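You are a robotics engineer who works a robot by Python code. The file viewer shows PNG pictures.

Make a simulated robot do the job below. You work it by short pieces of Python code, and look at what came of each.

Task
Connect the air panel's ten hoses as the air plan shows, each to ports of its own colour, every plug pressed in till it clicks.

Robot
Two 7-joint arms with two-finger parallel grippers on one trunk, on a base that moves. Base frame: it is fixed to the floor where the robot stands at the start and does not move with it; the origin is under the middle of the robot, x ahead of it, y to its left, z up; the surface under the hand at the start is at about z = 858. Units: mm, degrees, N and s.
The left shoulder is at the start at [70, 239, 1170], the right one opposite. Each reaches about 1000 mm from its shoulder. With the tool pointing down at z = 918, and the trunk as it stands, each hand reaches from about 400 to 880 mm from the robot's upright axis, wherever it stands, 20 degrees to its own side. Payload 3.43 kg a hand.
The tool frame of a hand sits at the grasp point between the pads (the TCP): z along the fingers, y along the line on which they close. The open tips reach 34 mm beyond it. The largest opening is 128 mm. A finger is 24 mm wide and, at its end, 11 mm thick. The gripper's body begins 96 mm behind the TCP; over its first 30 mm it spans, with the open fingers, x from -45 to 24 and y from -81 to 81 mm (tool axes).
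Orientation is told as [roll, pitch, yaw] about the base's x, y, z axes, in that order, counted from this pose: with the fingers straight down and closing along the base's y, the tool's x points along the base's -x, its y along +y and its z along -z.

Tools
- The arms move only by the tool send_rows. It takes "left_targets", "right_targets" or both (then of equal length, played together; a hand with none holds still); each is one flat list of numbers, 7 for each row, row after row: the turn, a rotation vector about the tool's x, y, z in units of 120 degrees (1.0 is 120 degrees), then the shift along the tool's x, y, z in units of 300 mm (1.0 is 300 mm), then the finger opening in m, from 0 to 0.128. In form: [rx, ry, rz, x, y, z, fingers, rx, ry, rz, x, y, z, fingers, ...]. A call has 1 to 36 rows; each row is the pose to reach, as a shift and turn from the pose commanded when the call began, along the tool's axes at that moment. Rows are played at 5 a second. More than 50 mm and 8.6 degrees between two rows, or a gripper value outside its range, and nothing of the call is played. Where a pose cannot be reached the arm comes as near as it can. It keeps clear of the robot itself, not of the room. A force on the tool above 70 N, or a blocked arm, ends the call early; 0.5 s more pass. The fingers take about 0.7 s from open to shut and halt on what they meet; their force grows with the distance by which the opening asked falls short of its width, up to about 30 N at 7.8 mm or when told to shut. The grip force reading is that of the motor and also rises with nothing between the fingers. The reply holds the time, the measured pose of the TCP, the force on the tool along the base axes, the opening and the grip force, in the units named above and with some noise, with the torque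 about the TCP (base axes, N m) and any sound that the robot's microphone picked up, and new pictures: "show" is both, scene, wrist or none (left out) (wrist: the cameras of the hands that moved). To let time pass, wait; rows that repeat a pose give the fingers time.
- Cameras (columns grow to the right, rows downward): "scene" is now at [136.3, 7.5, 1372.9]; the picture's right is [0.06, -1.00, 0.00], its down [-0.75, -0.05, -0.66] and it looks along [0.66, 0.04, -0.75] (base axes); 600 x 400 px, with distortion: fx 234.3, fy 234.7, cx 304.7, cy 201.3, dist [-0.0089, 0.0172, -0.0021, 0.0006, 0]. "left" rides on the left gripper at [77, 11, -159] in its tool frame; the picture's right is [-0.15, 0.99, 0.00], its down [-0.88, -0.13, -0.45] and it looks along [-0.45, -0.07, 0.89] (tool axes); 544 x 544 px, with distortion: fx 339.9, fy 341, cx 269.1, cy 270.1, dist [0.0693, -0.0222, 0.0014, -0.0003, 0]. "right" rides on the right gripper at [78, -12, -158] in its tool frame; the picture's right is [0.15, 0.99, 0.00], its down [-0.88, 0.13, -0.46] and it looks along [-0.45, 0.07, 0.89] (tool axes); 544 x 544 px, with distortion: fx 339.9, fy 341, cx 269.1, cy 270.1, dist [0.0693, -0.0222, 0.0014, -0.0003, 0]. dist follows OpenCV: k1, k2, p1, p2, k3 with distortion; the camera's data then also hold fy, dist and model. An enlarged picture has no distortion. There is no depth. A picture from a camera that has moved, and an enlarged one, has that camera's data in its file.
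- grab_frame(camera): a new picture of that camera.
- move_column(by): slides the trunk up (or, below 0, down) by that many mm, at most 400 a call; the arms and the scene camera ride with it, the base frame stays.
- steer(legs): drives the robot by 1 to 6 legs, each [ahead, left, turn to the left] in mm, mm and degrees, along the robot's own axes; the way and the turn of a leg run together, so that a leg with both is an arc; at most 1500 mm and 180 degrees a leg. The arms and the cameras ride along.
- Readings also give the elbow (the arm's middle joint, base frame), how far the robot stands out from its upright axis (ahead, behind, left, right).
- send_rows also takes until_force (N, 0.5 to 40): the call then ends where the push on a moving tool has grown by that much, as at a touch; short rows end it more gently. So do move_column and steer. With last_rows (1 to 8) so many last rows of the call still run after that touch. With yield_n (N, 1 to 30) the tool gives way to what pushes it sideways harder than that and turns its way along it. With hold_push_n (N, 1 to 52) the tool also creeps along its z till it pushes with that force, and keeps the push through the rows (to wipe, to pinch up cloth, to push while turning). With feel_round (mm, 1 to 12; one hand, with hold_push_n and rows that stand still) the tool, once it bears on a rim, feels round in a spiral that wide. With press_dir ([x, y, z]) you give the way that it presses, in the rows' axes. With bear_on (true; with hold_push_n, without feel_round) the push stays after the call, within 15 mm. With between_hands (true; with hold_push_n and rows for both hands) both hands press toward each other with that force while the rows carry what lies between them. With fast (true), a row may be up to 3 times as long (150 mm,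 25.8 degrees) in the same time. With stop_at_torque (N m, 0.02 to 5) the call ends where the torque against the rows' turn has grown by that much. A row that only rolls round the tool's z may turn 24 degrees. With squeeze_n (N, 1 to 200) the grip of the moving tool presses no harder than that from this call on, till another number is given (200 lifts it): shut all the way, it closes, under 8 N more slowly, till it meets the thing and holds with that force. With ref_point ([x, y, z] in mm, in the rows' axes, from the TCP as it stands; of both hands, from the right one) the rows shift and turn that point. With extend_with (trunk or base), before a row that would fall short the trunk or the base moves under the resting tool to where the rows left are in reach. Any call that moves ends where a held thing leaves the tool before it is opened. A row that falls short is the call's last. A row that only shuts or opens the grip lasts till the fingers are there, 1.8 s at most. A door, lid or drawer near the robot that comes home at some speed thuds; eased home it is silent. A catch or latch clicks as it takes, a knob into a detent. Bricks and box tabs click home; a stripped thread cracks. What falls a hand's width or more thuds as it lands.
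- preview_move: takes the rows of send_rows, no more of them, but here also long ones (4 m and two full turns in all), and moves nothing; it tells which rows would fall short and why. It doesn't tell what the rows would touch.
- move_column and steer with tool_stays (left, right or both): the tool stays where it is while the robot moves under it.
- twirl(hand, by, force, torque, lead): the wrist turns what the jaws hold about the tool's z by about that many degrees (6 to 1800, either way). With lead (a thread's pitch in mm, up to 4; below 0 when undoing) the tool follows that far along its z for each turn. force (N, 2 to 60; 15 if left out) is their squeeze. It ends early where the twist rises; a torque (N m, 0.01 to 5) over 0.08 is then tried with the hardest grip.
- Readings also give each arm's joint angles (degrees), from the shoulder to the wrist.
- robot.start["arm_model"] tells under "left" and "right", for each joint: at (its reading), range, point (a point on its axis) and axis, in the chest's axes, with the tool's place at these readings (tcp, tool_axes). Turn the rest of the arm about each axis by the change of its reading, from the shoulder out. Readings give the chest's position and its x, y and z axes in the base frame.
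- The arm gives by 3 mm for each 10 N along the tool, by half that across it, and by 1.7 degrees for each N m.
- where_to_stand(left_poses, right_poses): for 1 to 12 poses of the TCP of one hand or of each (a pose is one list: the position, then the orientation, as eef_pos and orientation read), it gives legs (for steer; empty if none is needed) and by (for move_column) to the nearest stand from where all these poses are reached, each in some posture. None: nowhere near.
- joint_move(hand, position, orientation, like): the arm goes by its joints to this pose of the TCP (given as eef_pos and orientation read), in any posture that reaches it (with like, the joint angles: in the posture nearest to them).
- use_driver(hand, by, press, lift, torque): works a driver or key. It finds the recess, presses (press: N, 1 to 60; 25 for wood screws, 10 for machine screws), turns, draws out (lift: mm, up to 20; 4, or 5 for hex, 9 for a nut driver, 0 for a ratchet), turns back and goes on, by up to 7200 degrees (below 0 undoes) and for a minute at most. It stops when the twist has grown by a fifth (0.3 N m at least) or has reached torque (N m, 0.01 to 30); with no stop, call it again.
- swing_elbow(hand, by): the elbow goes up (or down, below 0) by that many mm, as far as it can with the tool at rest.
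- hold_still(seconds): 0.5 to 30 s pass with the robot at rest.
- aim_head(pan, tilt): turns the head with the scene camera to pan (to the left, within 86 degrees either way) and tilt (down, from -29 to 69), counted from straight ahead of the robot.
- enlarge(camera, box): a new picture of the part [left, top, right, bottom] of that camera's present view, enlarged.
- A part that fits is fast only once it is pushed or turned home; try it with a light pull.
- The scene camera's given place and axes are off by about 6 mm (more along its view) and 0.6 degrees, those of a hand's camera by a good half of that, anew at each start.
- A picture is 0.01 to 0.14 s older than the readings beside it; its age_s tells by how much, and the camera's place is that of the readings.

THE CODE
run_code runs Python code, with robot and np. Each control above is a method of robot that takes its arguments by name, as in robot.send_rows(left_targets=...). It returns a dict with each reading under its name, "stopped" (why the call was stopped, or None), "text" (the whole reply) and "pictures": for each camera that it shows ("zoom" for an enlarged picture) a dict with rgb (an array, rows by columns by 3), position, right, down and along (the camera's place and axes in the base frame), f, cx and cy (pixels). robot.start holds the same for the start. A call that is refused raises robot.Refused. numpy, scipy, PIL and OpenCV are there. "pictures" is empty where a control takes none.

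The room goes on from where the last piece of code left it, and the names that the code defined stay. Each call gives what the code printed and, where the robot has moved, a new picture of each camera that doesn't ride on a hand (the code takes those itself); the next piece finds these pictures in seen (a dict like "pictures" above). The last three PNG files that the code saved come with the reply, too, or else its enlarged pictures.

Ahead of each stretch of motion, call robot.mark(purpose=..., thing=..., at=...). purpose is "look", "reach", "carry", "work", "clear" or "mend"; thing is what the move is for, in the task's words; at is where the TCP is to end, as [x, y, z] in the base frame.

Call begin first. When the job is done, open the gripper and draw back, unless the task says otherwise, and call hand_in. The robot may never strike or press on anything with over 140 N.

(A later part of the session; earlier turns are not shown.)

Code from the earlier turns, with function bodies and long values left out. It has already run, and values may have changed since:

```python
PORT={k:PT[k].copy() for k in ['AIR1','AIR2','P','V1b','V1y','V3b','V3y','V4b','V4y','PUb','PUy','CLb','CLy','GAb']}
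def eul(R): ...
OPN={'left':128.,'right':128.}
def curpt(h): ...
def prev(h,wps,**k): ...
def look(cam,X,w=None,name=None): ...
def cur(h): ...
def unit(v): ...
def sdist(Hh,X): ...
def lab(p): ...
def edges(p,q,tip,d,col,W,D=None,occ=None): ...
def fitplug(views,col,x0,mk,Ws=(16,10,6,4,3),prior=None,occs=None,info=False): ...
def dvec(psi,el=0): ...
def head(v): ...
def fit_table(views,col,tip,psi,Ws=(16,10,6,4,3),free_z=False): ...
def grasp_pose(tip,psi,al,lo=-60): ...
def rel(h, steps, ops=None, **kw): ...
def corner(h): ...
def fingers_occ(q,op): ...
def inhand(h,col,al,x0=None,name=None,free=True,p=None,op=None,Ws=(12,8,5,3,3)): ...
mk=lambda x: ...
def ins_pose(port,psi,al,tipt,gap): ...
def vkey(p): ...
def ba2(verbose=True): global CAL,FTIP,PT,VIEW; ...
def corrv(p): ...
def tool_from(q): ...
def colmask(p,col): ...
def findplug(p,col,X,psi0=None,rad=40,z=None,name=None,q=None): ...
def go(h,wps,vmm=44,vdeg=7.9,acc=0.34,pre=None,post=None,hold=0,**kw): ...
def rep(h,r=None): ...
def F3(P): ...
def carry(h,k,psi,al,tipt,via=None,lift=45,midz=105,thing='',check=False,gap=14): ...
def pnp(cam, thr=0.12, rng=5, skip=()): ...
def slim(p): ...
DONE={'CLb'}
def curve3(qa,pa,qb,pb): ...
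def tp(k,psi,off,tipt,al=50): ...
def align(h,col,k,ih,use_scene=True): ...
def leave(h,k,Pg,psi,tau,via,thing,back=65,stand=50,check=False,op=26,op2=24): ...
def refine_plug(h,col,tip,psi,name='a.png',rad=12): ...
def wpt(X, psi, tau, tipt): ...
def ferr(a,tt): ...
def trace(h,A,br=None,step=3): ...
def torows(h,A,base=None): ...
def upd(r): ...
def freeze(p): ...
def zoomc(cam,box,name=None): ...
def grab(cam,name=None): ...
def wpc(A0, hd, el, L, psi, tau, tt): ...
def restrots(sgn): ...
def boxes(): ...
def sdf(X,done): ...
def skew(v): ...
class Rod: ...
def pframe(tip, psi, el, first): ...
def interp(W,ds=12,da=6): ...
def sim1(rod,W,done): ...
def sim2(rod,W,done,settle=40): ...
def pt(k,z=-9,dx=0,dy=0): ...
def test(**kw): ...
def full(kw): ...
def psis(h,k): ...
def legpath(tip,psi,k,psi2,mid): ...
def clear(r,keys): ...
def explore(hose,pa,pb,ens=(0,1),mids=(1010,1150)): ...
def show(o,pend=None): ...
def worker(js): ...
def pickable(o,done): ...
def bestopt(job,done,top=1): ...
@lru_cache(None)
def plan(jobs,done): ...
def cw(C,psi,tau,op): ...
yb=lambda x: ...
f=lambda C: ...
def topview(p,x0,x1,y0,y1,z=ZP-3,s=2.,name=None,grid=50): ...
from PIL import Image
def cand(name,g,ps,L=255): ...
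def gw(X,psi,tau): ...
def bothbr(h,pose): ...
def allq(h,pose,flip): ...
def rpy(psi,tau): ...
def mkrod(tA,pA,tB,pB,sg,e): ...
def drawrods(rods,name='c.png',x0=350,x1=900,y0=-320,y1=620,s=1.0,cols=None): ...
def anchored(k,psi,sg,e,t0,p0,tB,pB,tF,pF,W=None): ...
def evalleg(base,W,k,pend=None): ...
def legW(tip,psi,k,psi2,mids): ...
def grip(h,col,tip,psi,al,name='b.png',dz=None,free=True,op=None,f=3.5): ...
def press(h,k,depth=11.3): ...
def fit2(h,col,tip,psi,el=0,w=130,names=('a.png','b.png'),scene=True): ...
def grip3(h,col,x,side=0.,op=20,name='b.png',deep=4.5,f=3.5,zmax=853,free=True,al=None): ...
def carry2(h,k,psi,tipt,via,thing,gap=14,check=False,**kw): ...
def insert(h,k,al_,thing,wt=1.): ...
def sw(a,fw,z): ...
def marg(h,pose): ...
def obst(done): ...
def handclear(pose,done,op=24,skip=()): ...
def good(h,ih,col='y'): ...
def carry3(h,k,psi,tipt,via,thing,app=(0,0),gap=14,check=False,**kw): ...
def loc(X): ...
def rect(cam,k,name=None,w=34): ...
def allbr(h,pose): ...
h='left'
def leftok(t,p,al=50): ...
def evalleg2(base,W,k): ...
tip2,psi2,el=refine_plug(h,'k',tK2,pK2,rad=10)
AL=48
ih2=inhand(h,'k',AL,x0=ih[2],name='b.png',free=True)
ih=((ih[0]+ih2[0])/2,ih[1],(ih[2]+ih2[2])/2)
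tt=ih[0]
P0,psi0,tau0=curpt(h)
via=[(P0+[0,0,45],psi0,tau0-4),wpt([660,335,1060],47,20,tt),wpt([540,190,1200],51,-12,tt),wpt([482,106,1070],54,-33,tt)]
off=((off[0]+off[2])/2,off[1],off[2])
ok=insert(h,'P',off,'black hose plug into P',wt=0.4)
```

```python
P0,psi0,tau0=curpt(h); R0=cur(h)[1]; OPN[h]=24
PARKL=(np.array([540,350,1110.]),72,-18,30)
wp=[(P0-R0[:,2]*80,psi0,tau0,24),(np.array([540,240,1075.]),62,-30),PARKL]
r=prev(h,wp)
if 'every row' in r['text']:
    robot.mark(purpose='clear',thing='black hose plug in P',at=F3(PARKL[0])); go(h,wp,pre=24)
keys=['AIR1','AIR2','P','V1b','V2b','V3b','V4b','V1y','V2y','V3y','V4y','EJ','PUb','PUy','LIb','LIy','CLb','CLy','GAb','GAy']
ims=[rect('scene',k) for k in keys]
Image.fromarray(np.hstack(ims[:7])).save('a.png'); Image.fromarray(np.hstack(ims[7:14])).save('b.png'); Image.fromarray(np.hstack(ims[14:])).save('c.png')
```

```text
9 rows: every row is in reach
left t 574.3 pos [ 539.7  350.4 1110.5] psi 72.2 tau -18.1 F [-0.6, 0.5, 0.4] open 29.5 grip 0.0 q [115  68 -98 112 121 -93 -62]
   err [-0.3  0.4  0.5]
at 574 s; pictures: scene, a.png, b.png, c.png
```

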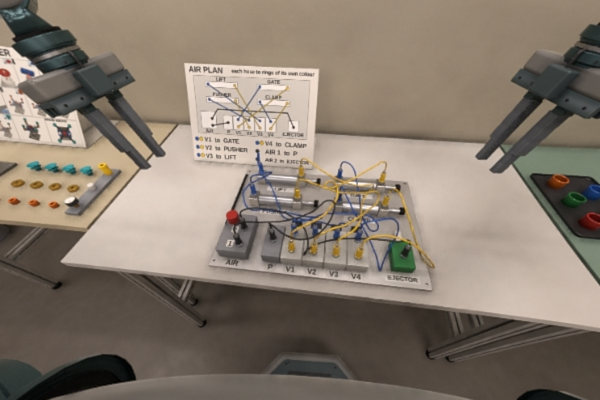

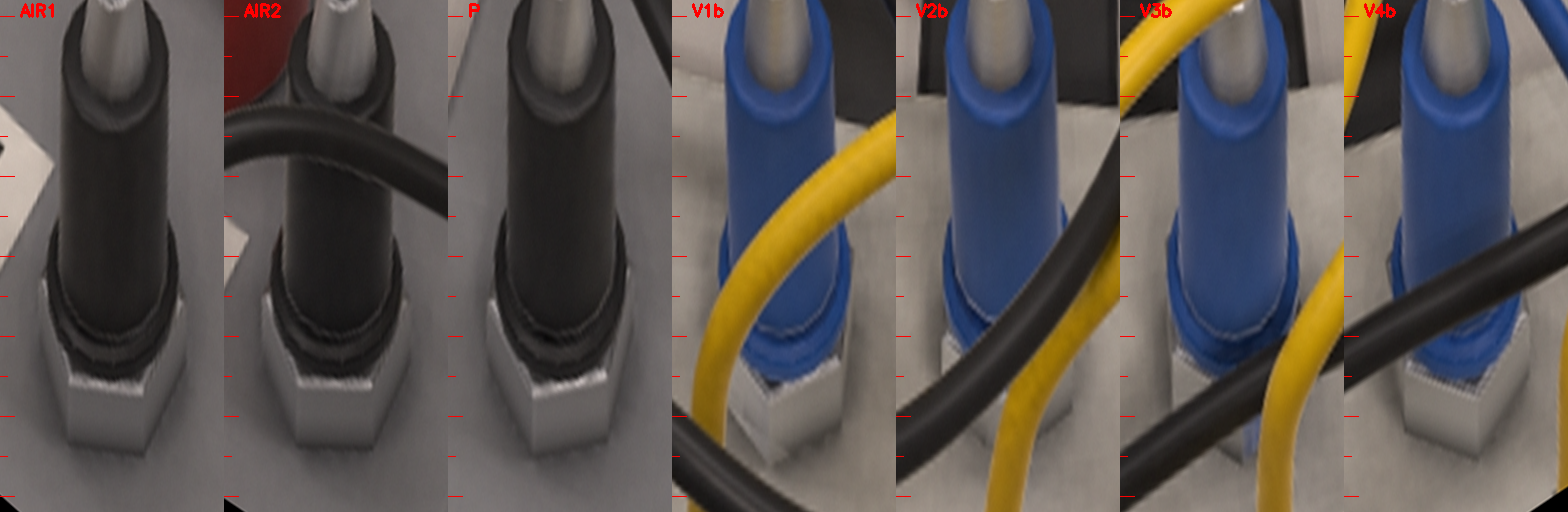

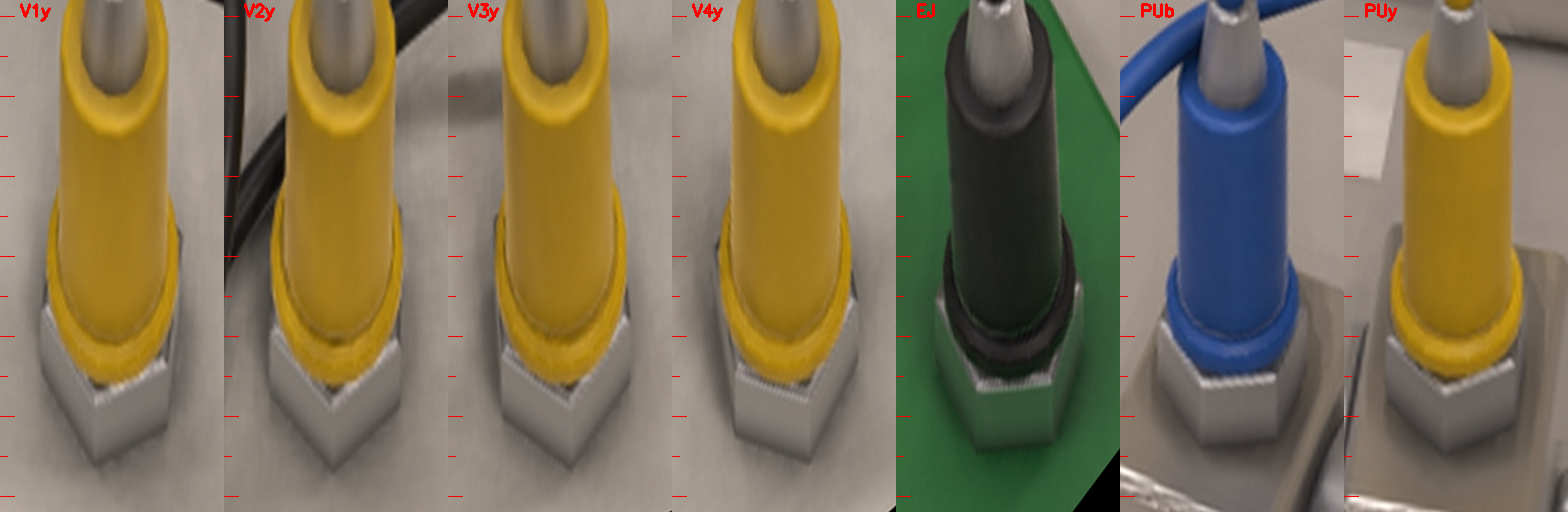

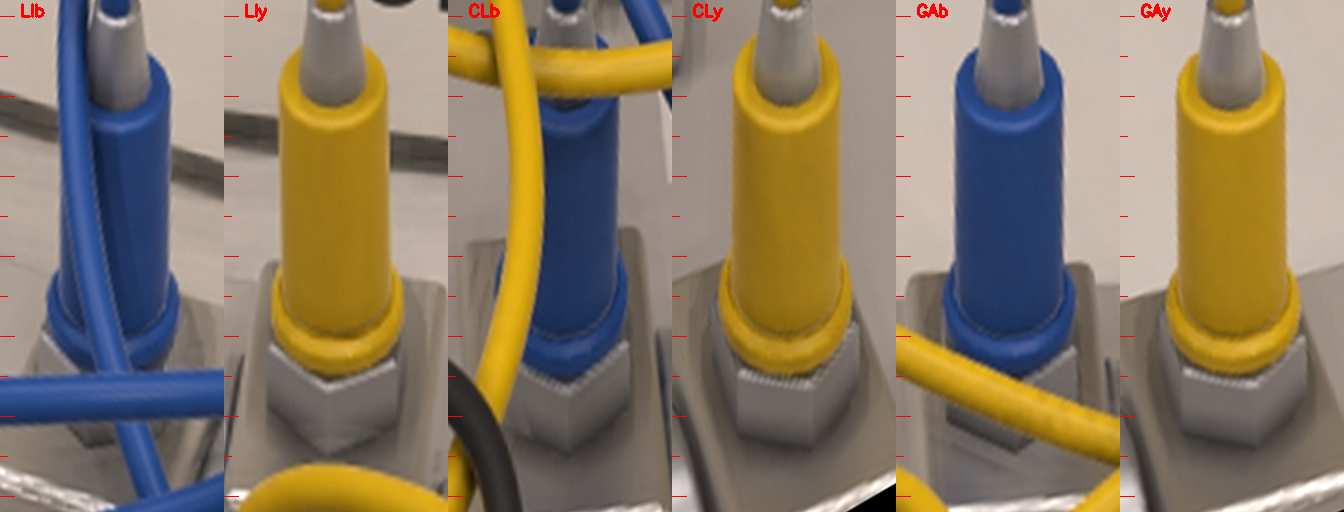

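```python
grab('left','a.png')
ims=[rect('left',k,w=50) for k in ('V1b','V2b','V3b','AIR1')]+[rect('right',k,w=50) for k in ('V4b','V3b','V4y')]
Image.fromarray(np.hstack(ims)).save('b.png')
zoomc('scene',[178,55,340,172],'c.png');
```

```text
at 574 s; pictures: a.png, b.png, c.png
```

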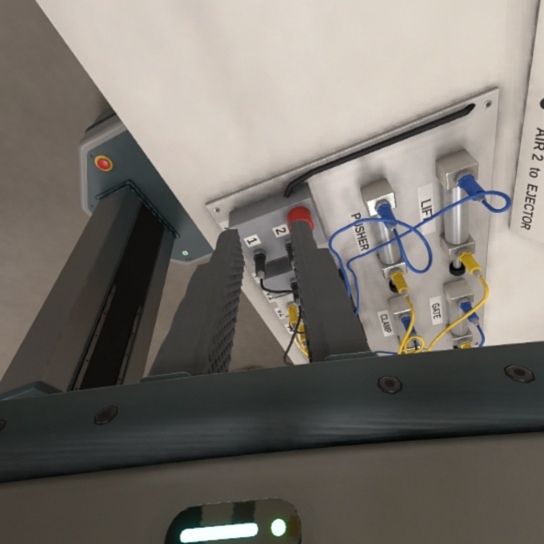

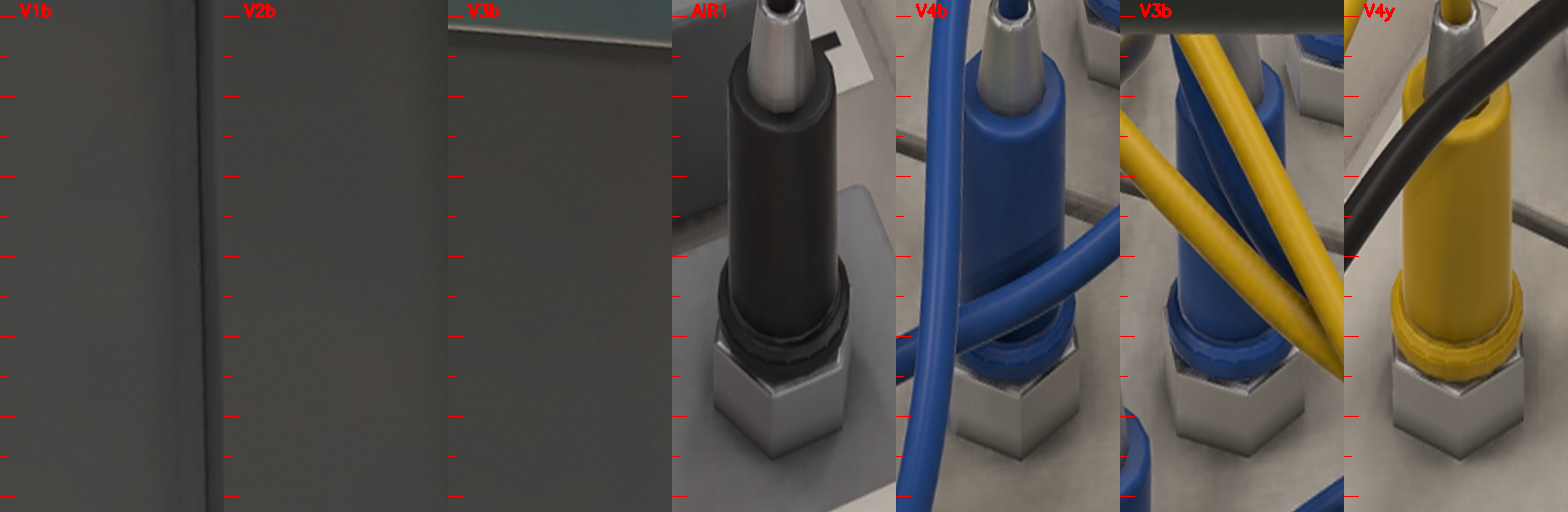

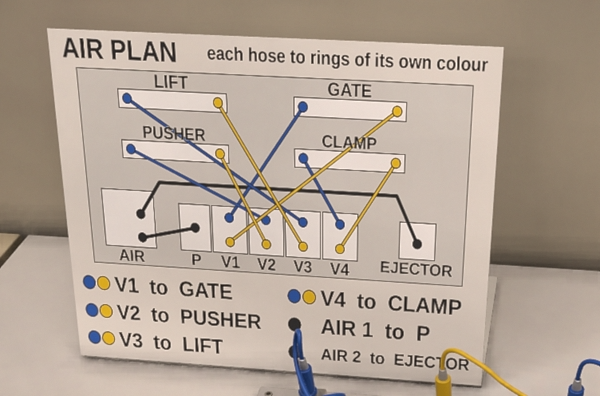

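```python
A=zoomc('scene',[205,145,330,228])['rgb']; B=zoomc('scene',[325,145,450,228])['rgb']; C=zoomc('scene',[205,215,330,298])['rgb']; D=zoomc('scene',[325,215,450,298])['rgb']
cut=int((228-215)/83*A.shape[0]); cx=int(5/125*600)
Image.fromarray(np.vstack([np.hstack([A,B[:,cx:]]),np.hstack([C,D[:,cx:]])[cut:]])).save('a.png')
s0=robot.start['pictures']['scene']['rgb']; Image.fromarray(np.hstack([s0,grab('scene')['rgb']])).save('b.png')
zoomc('scene',[282,218,372,278],'c.png');
```

```text
at 574 s; pictures: a.png, b.png, c.png
```

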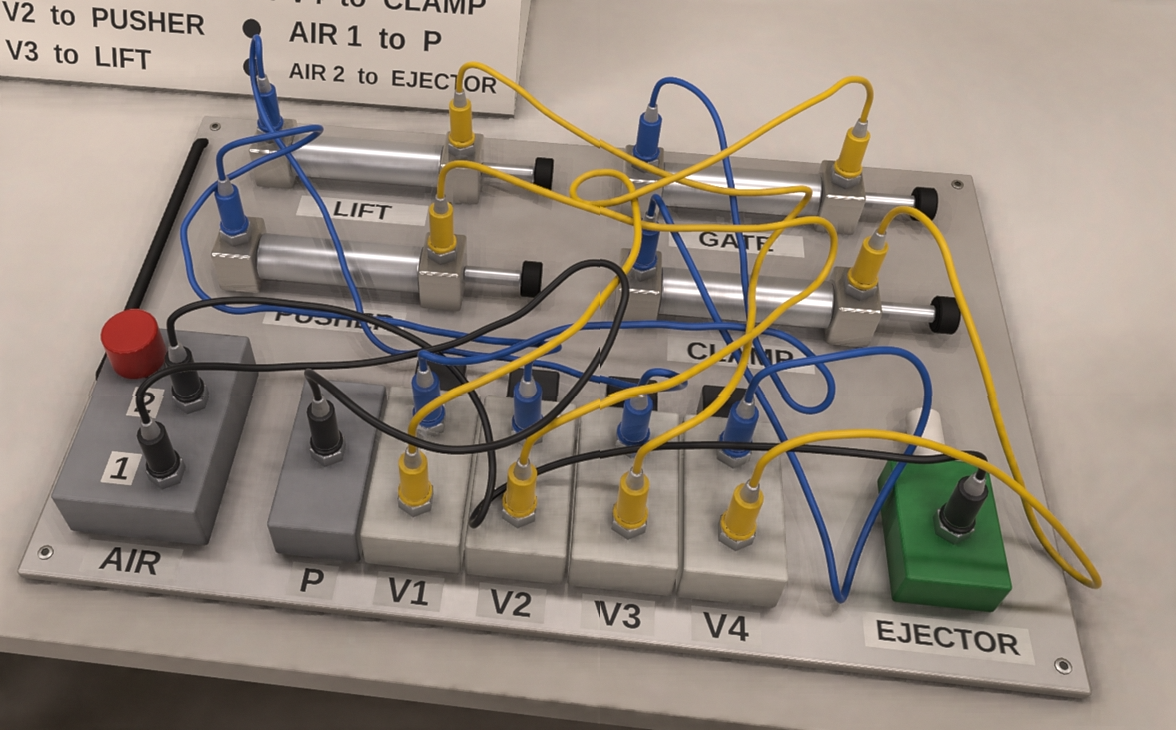

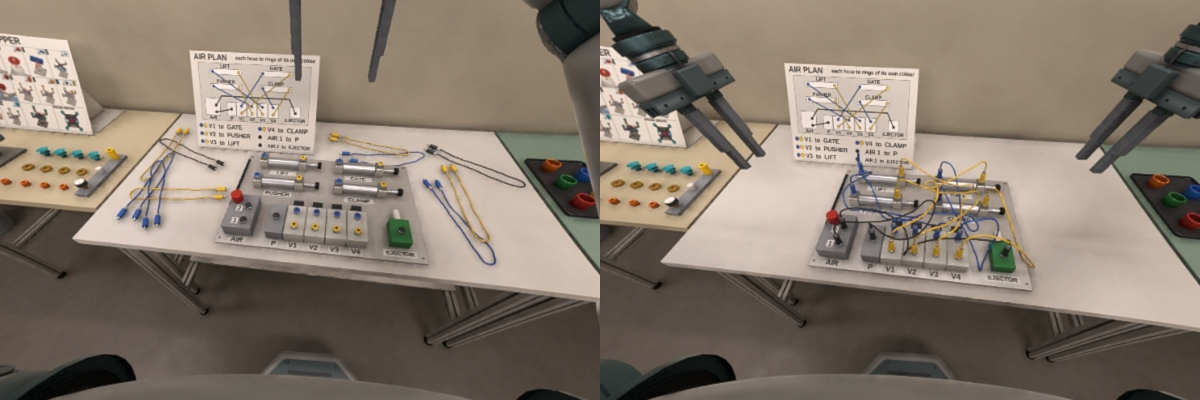

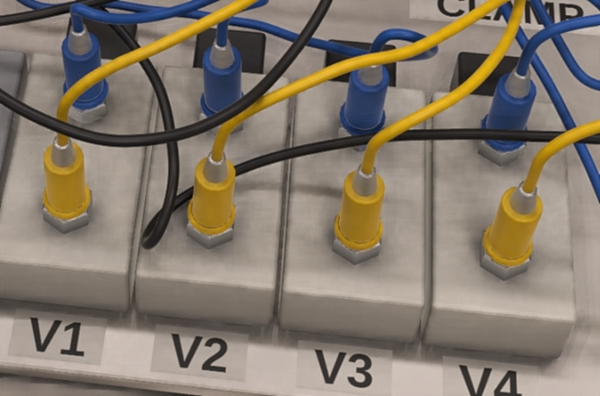

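Request:
hand_in()

```text
Handed in.
```

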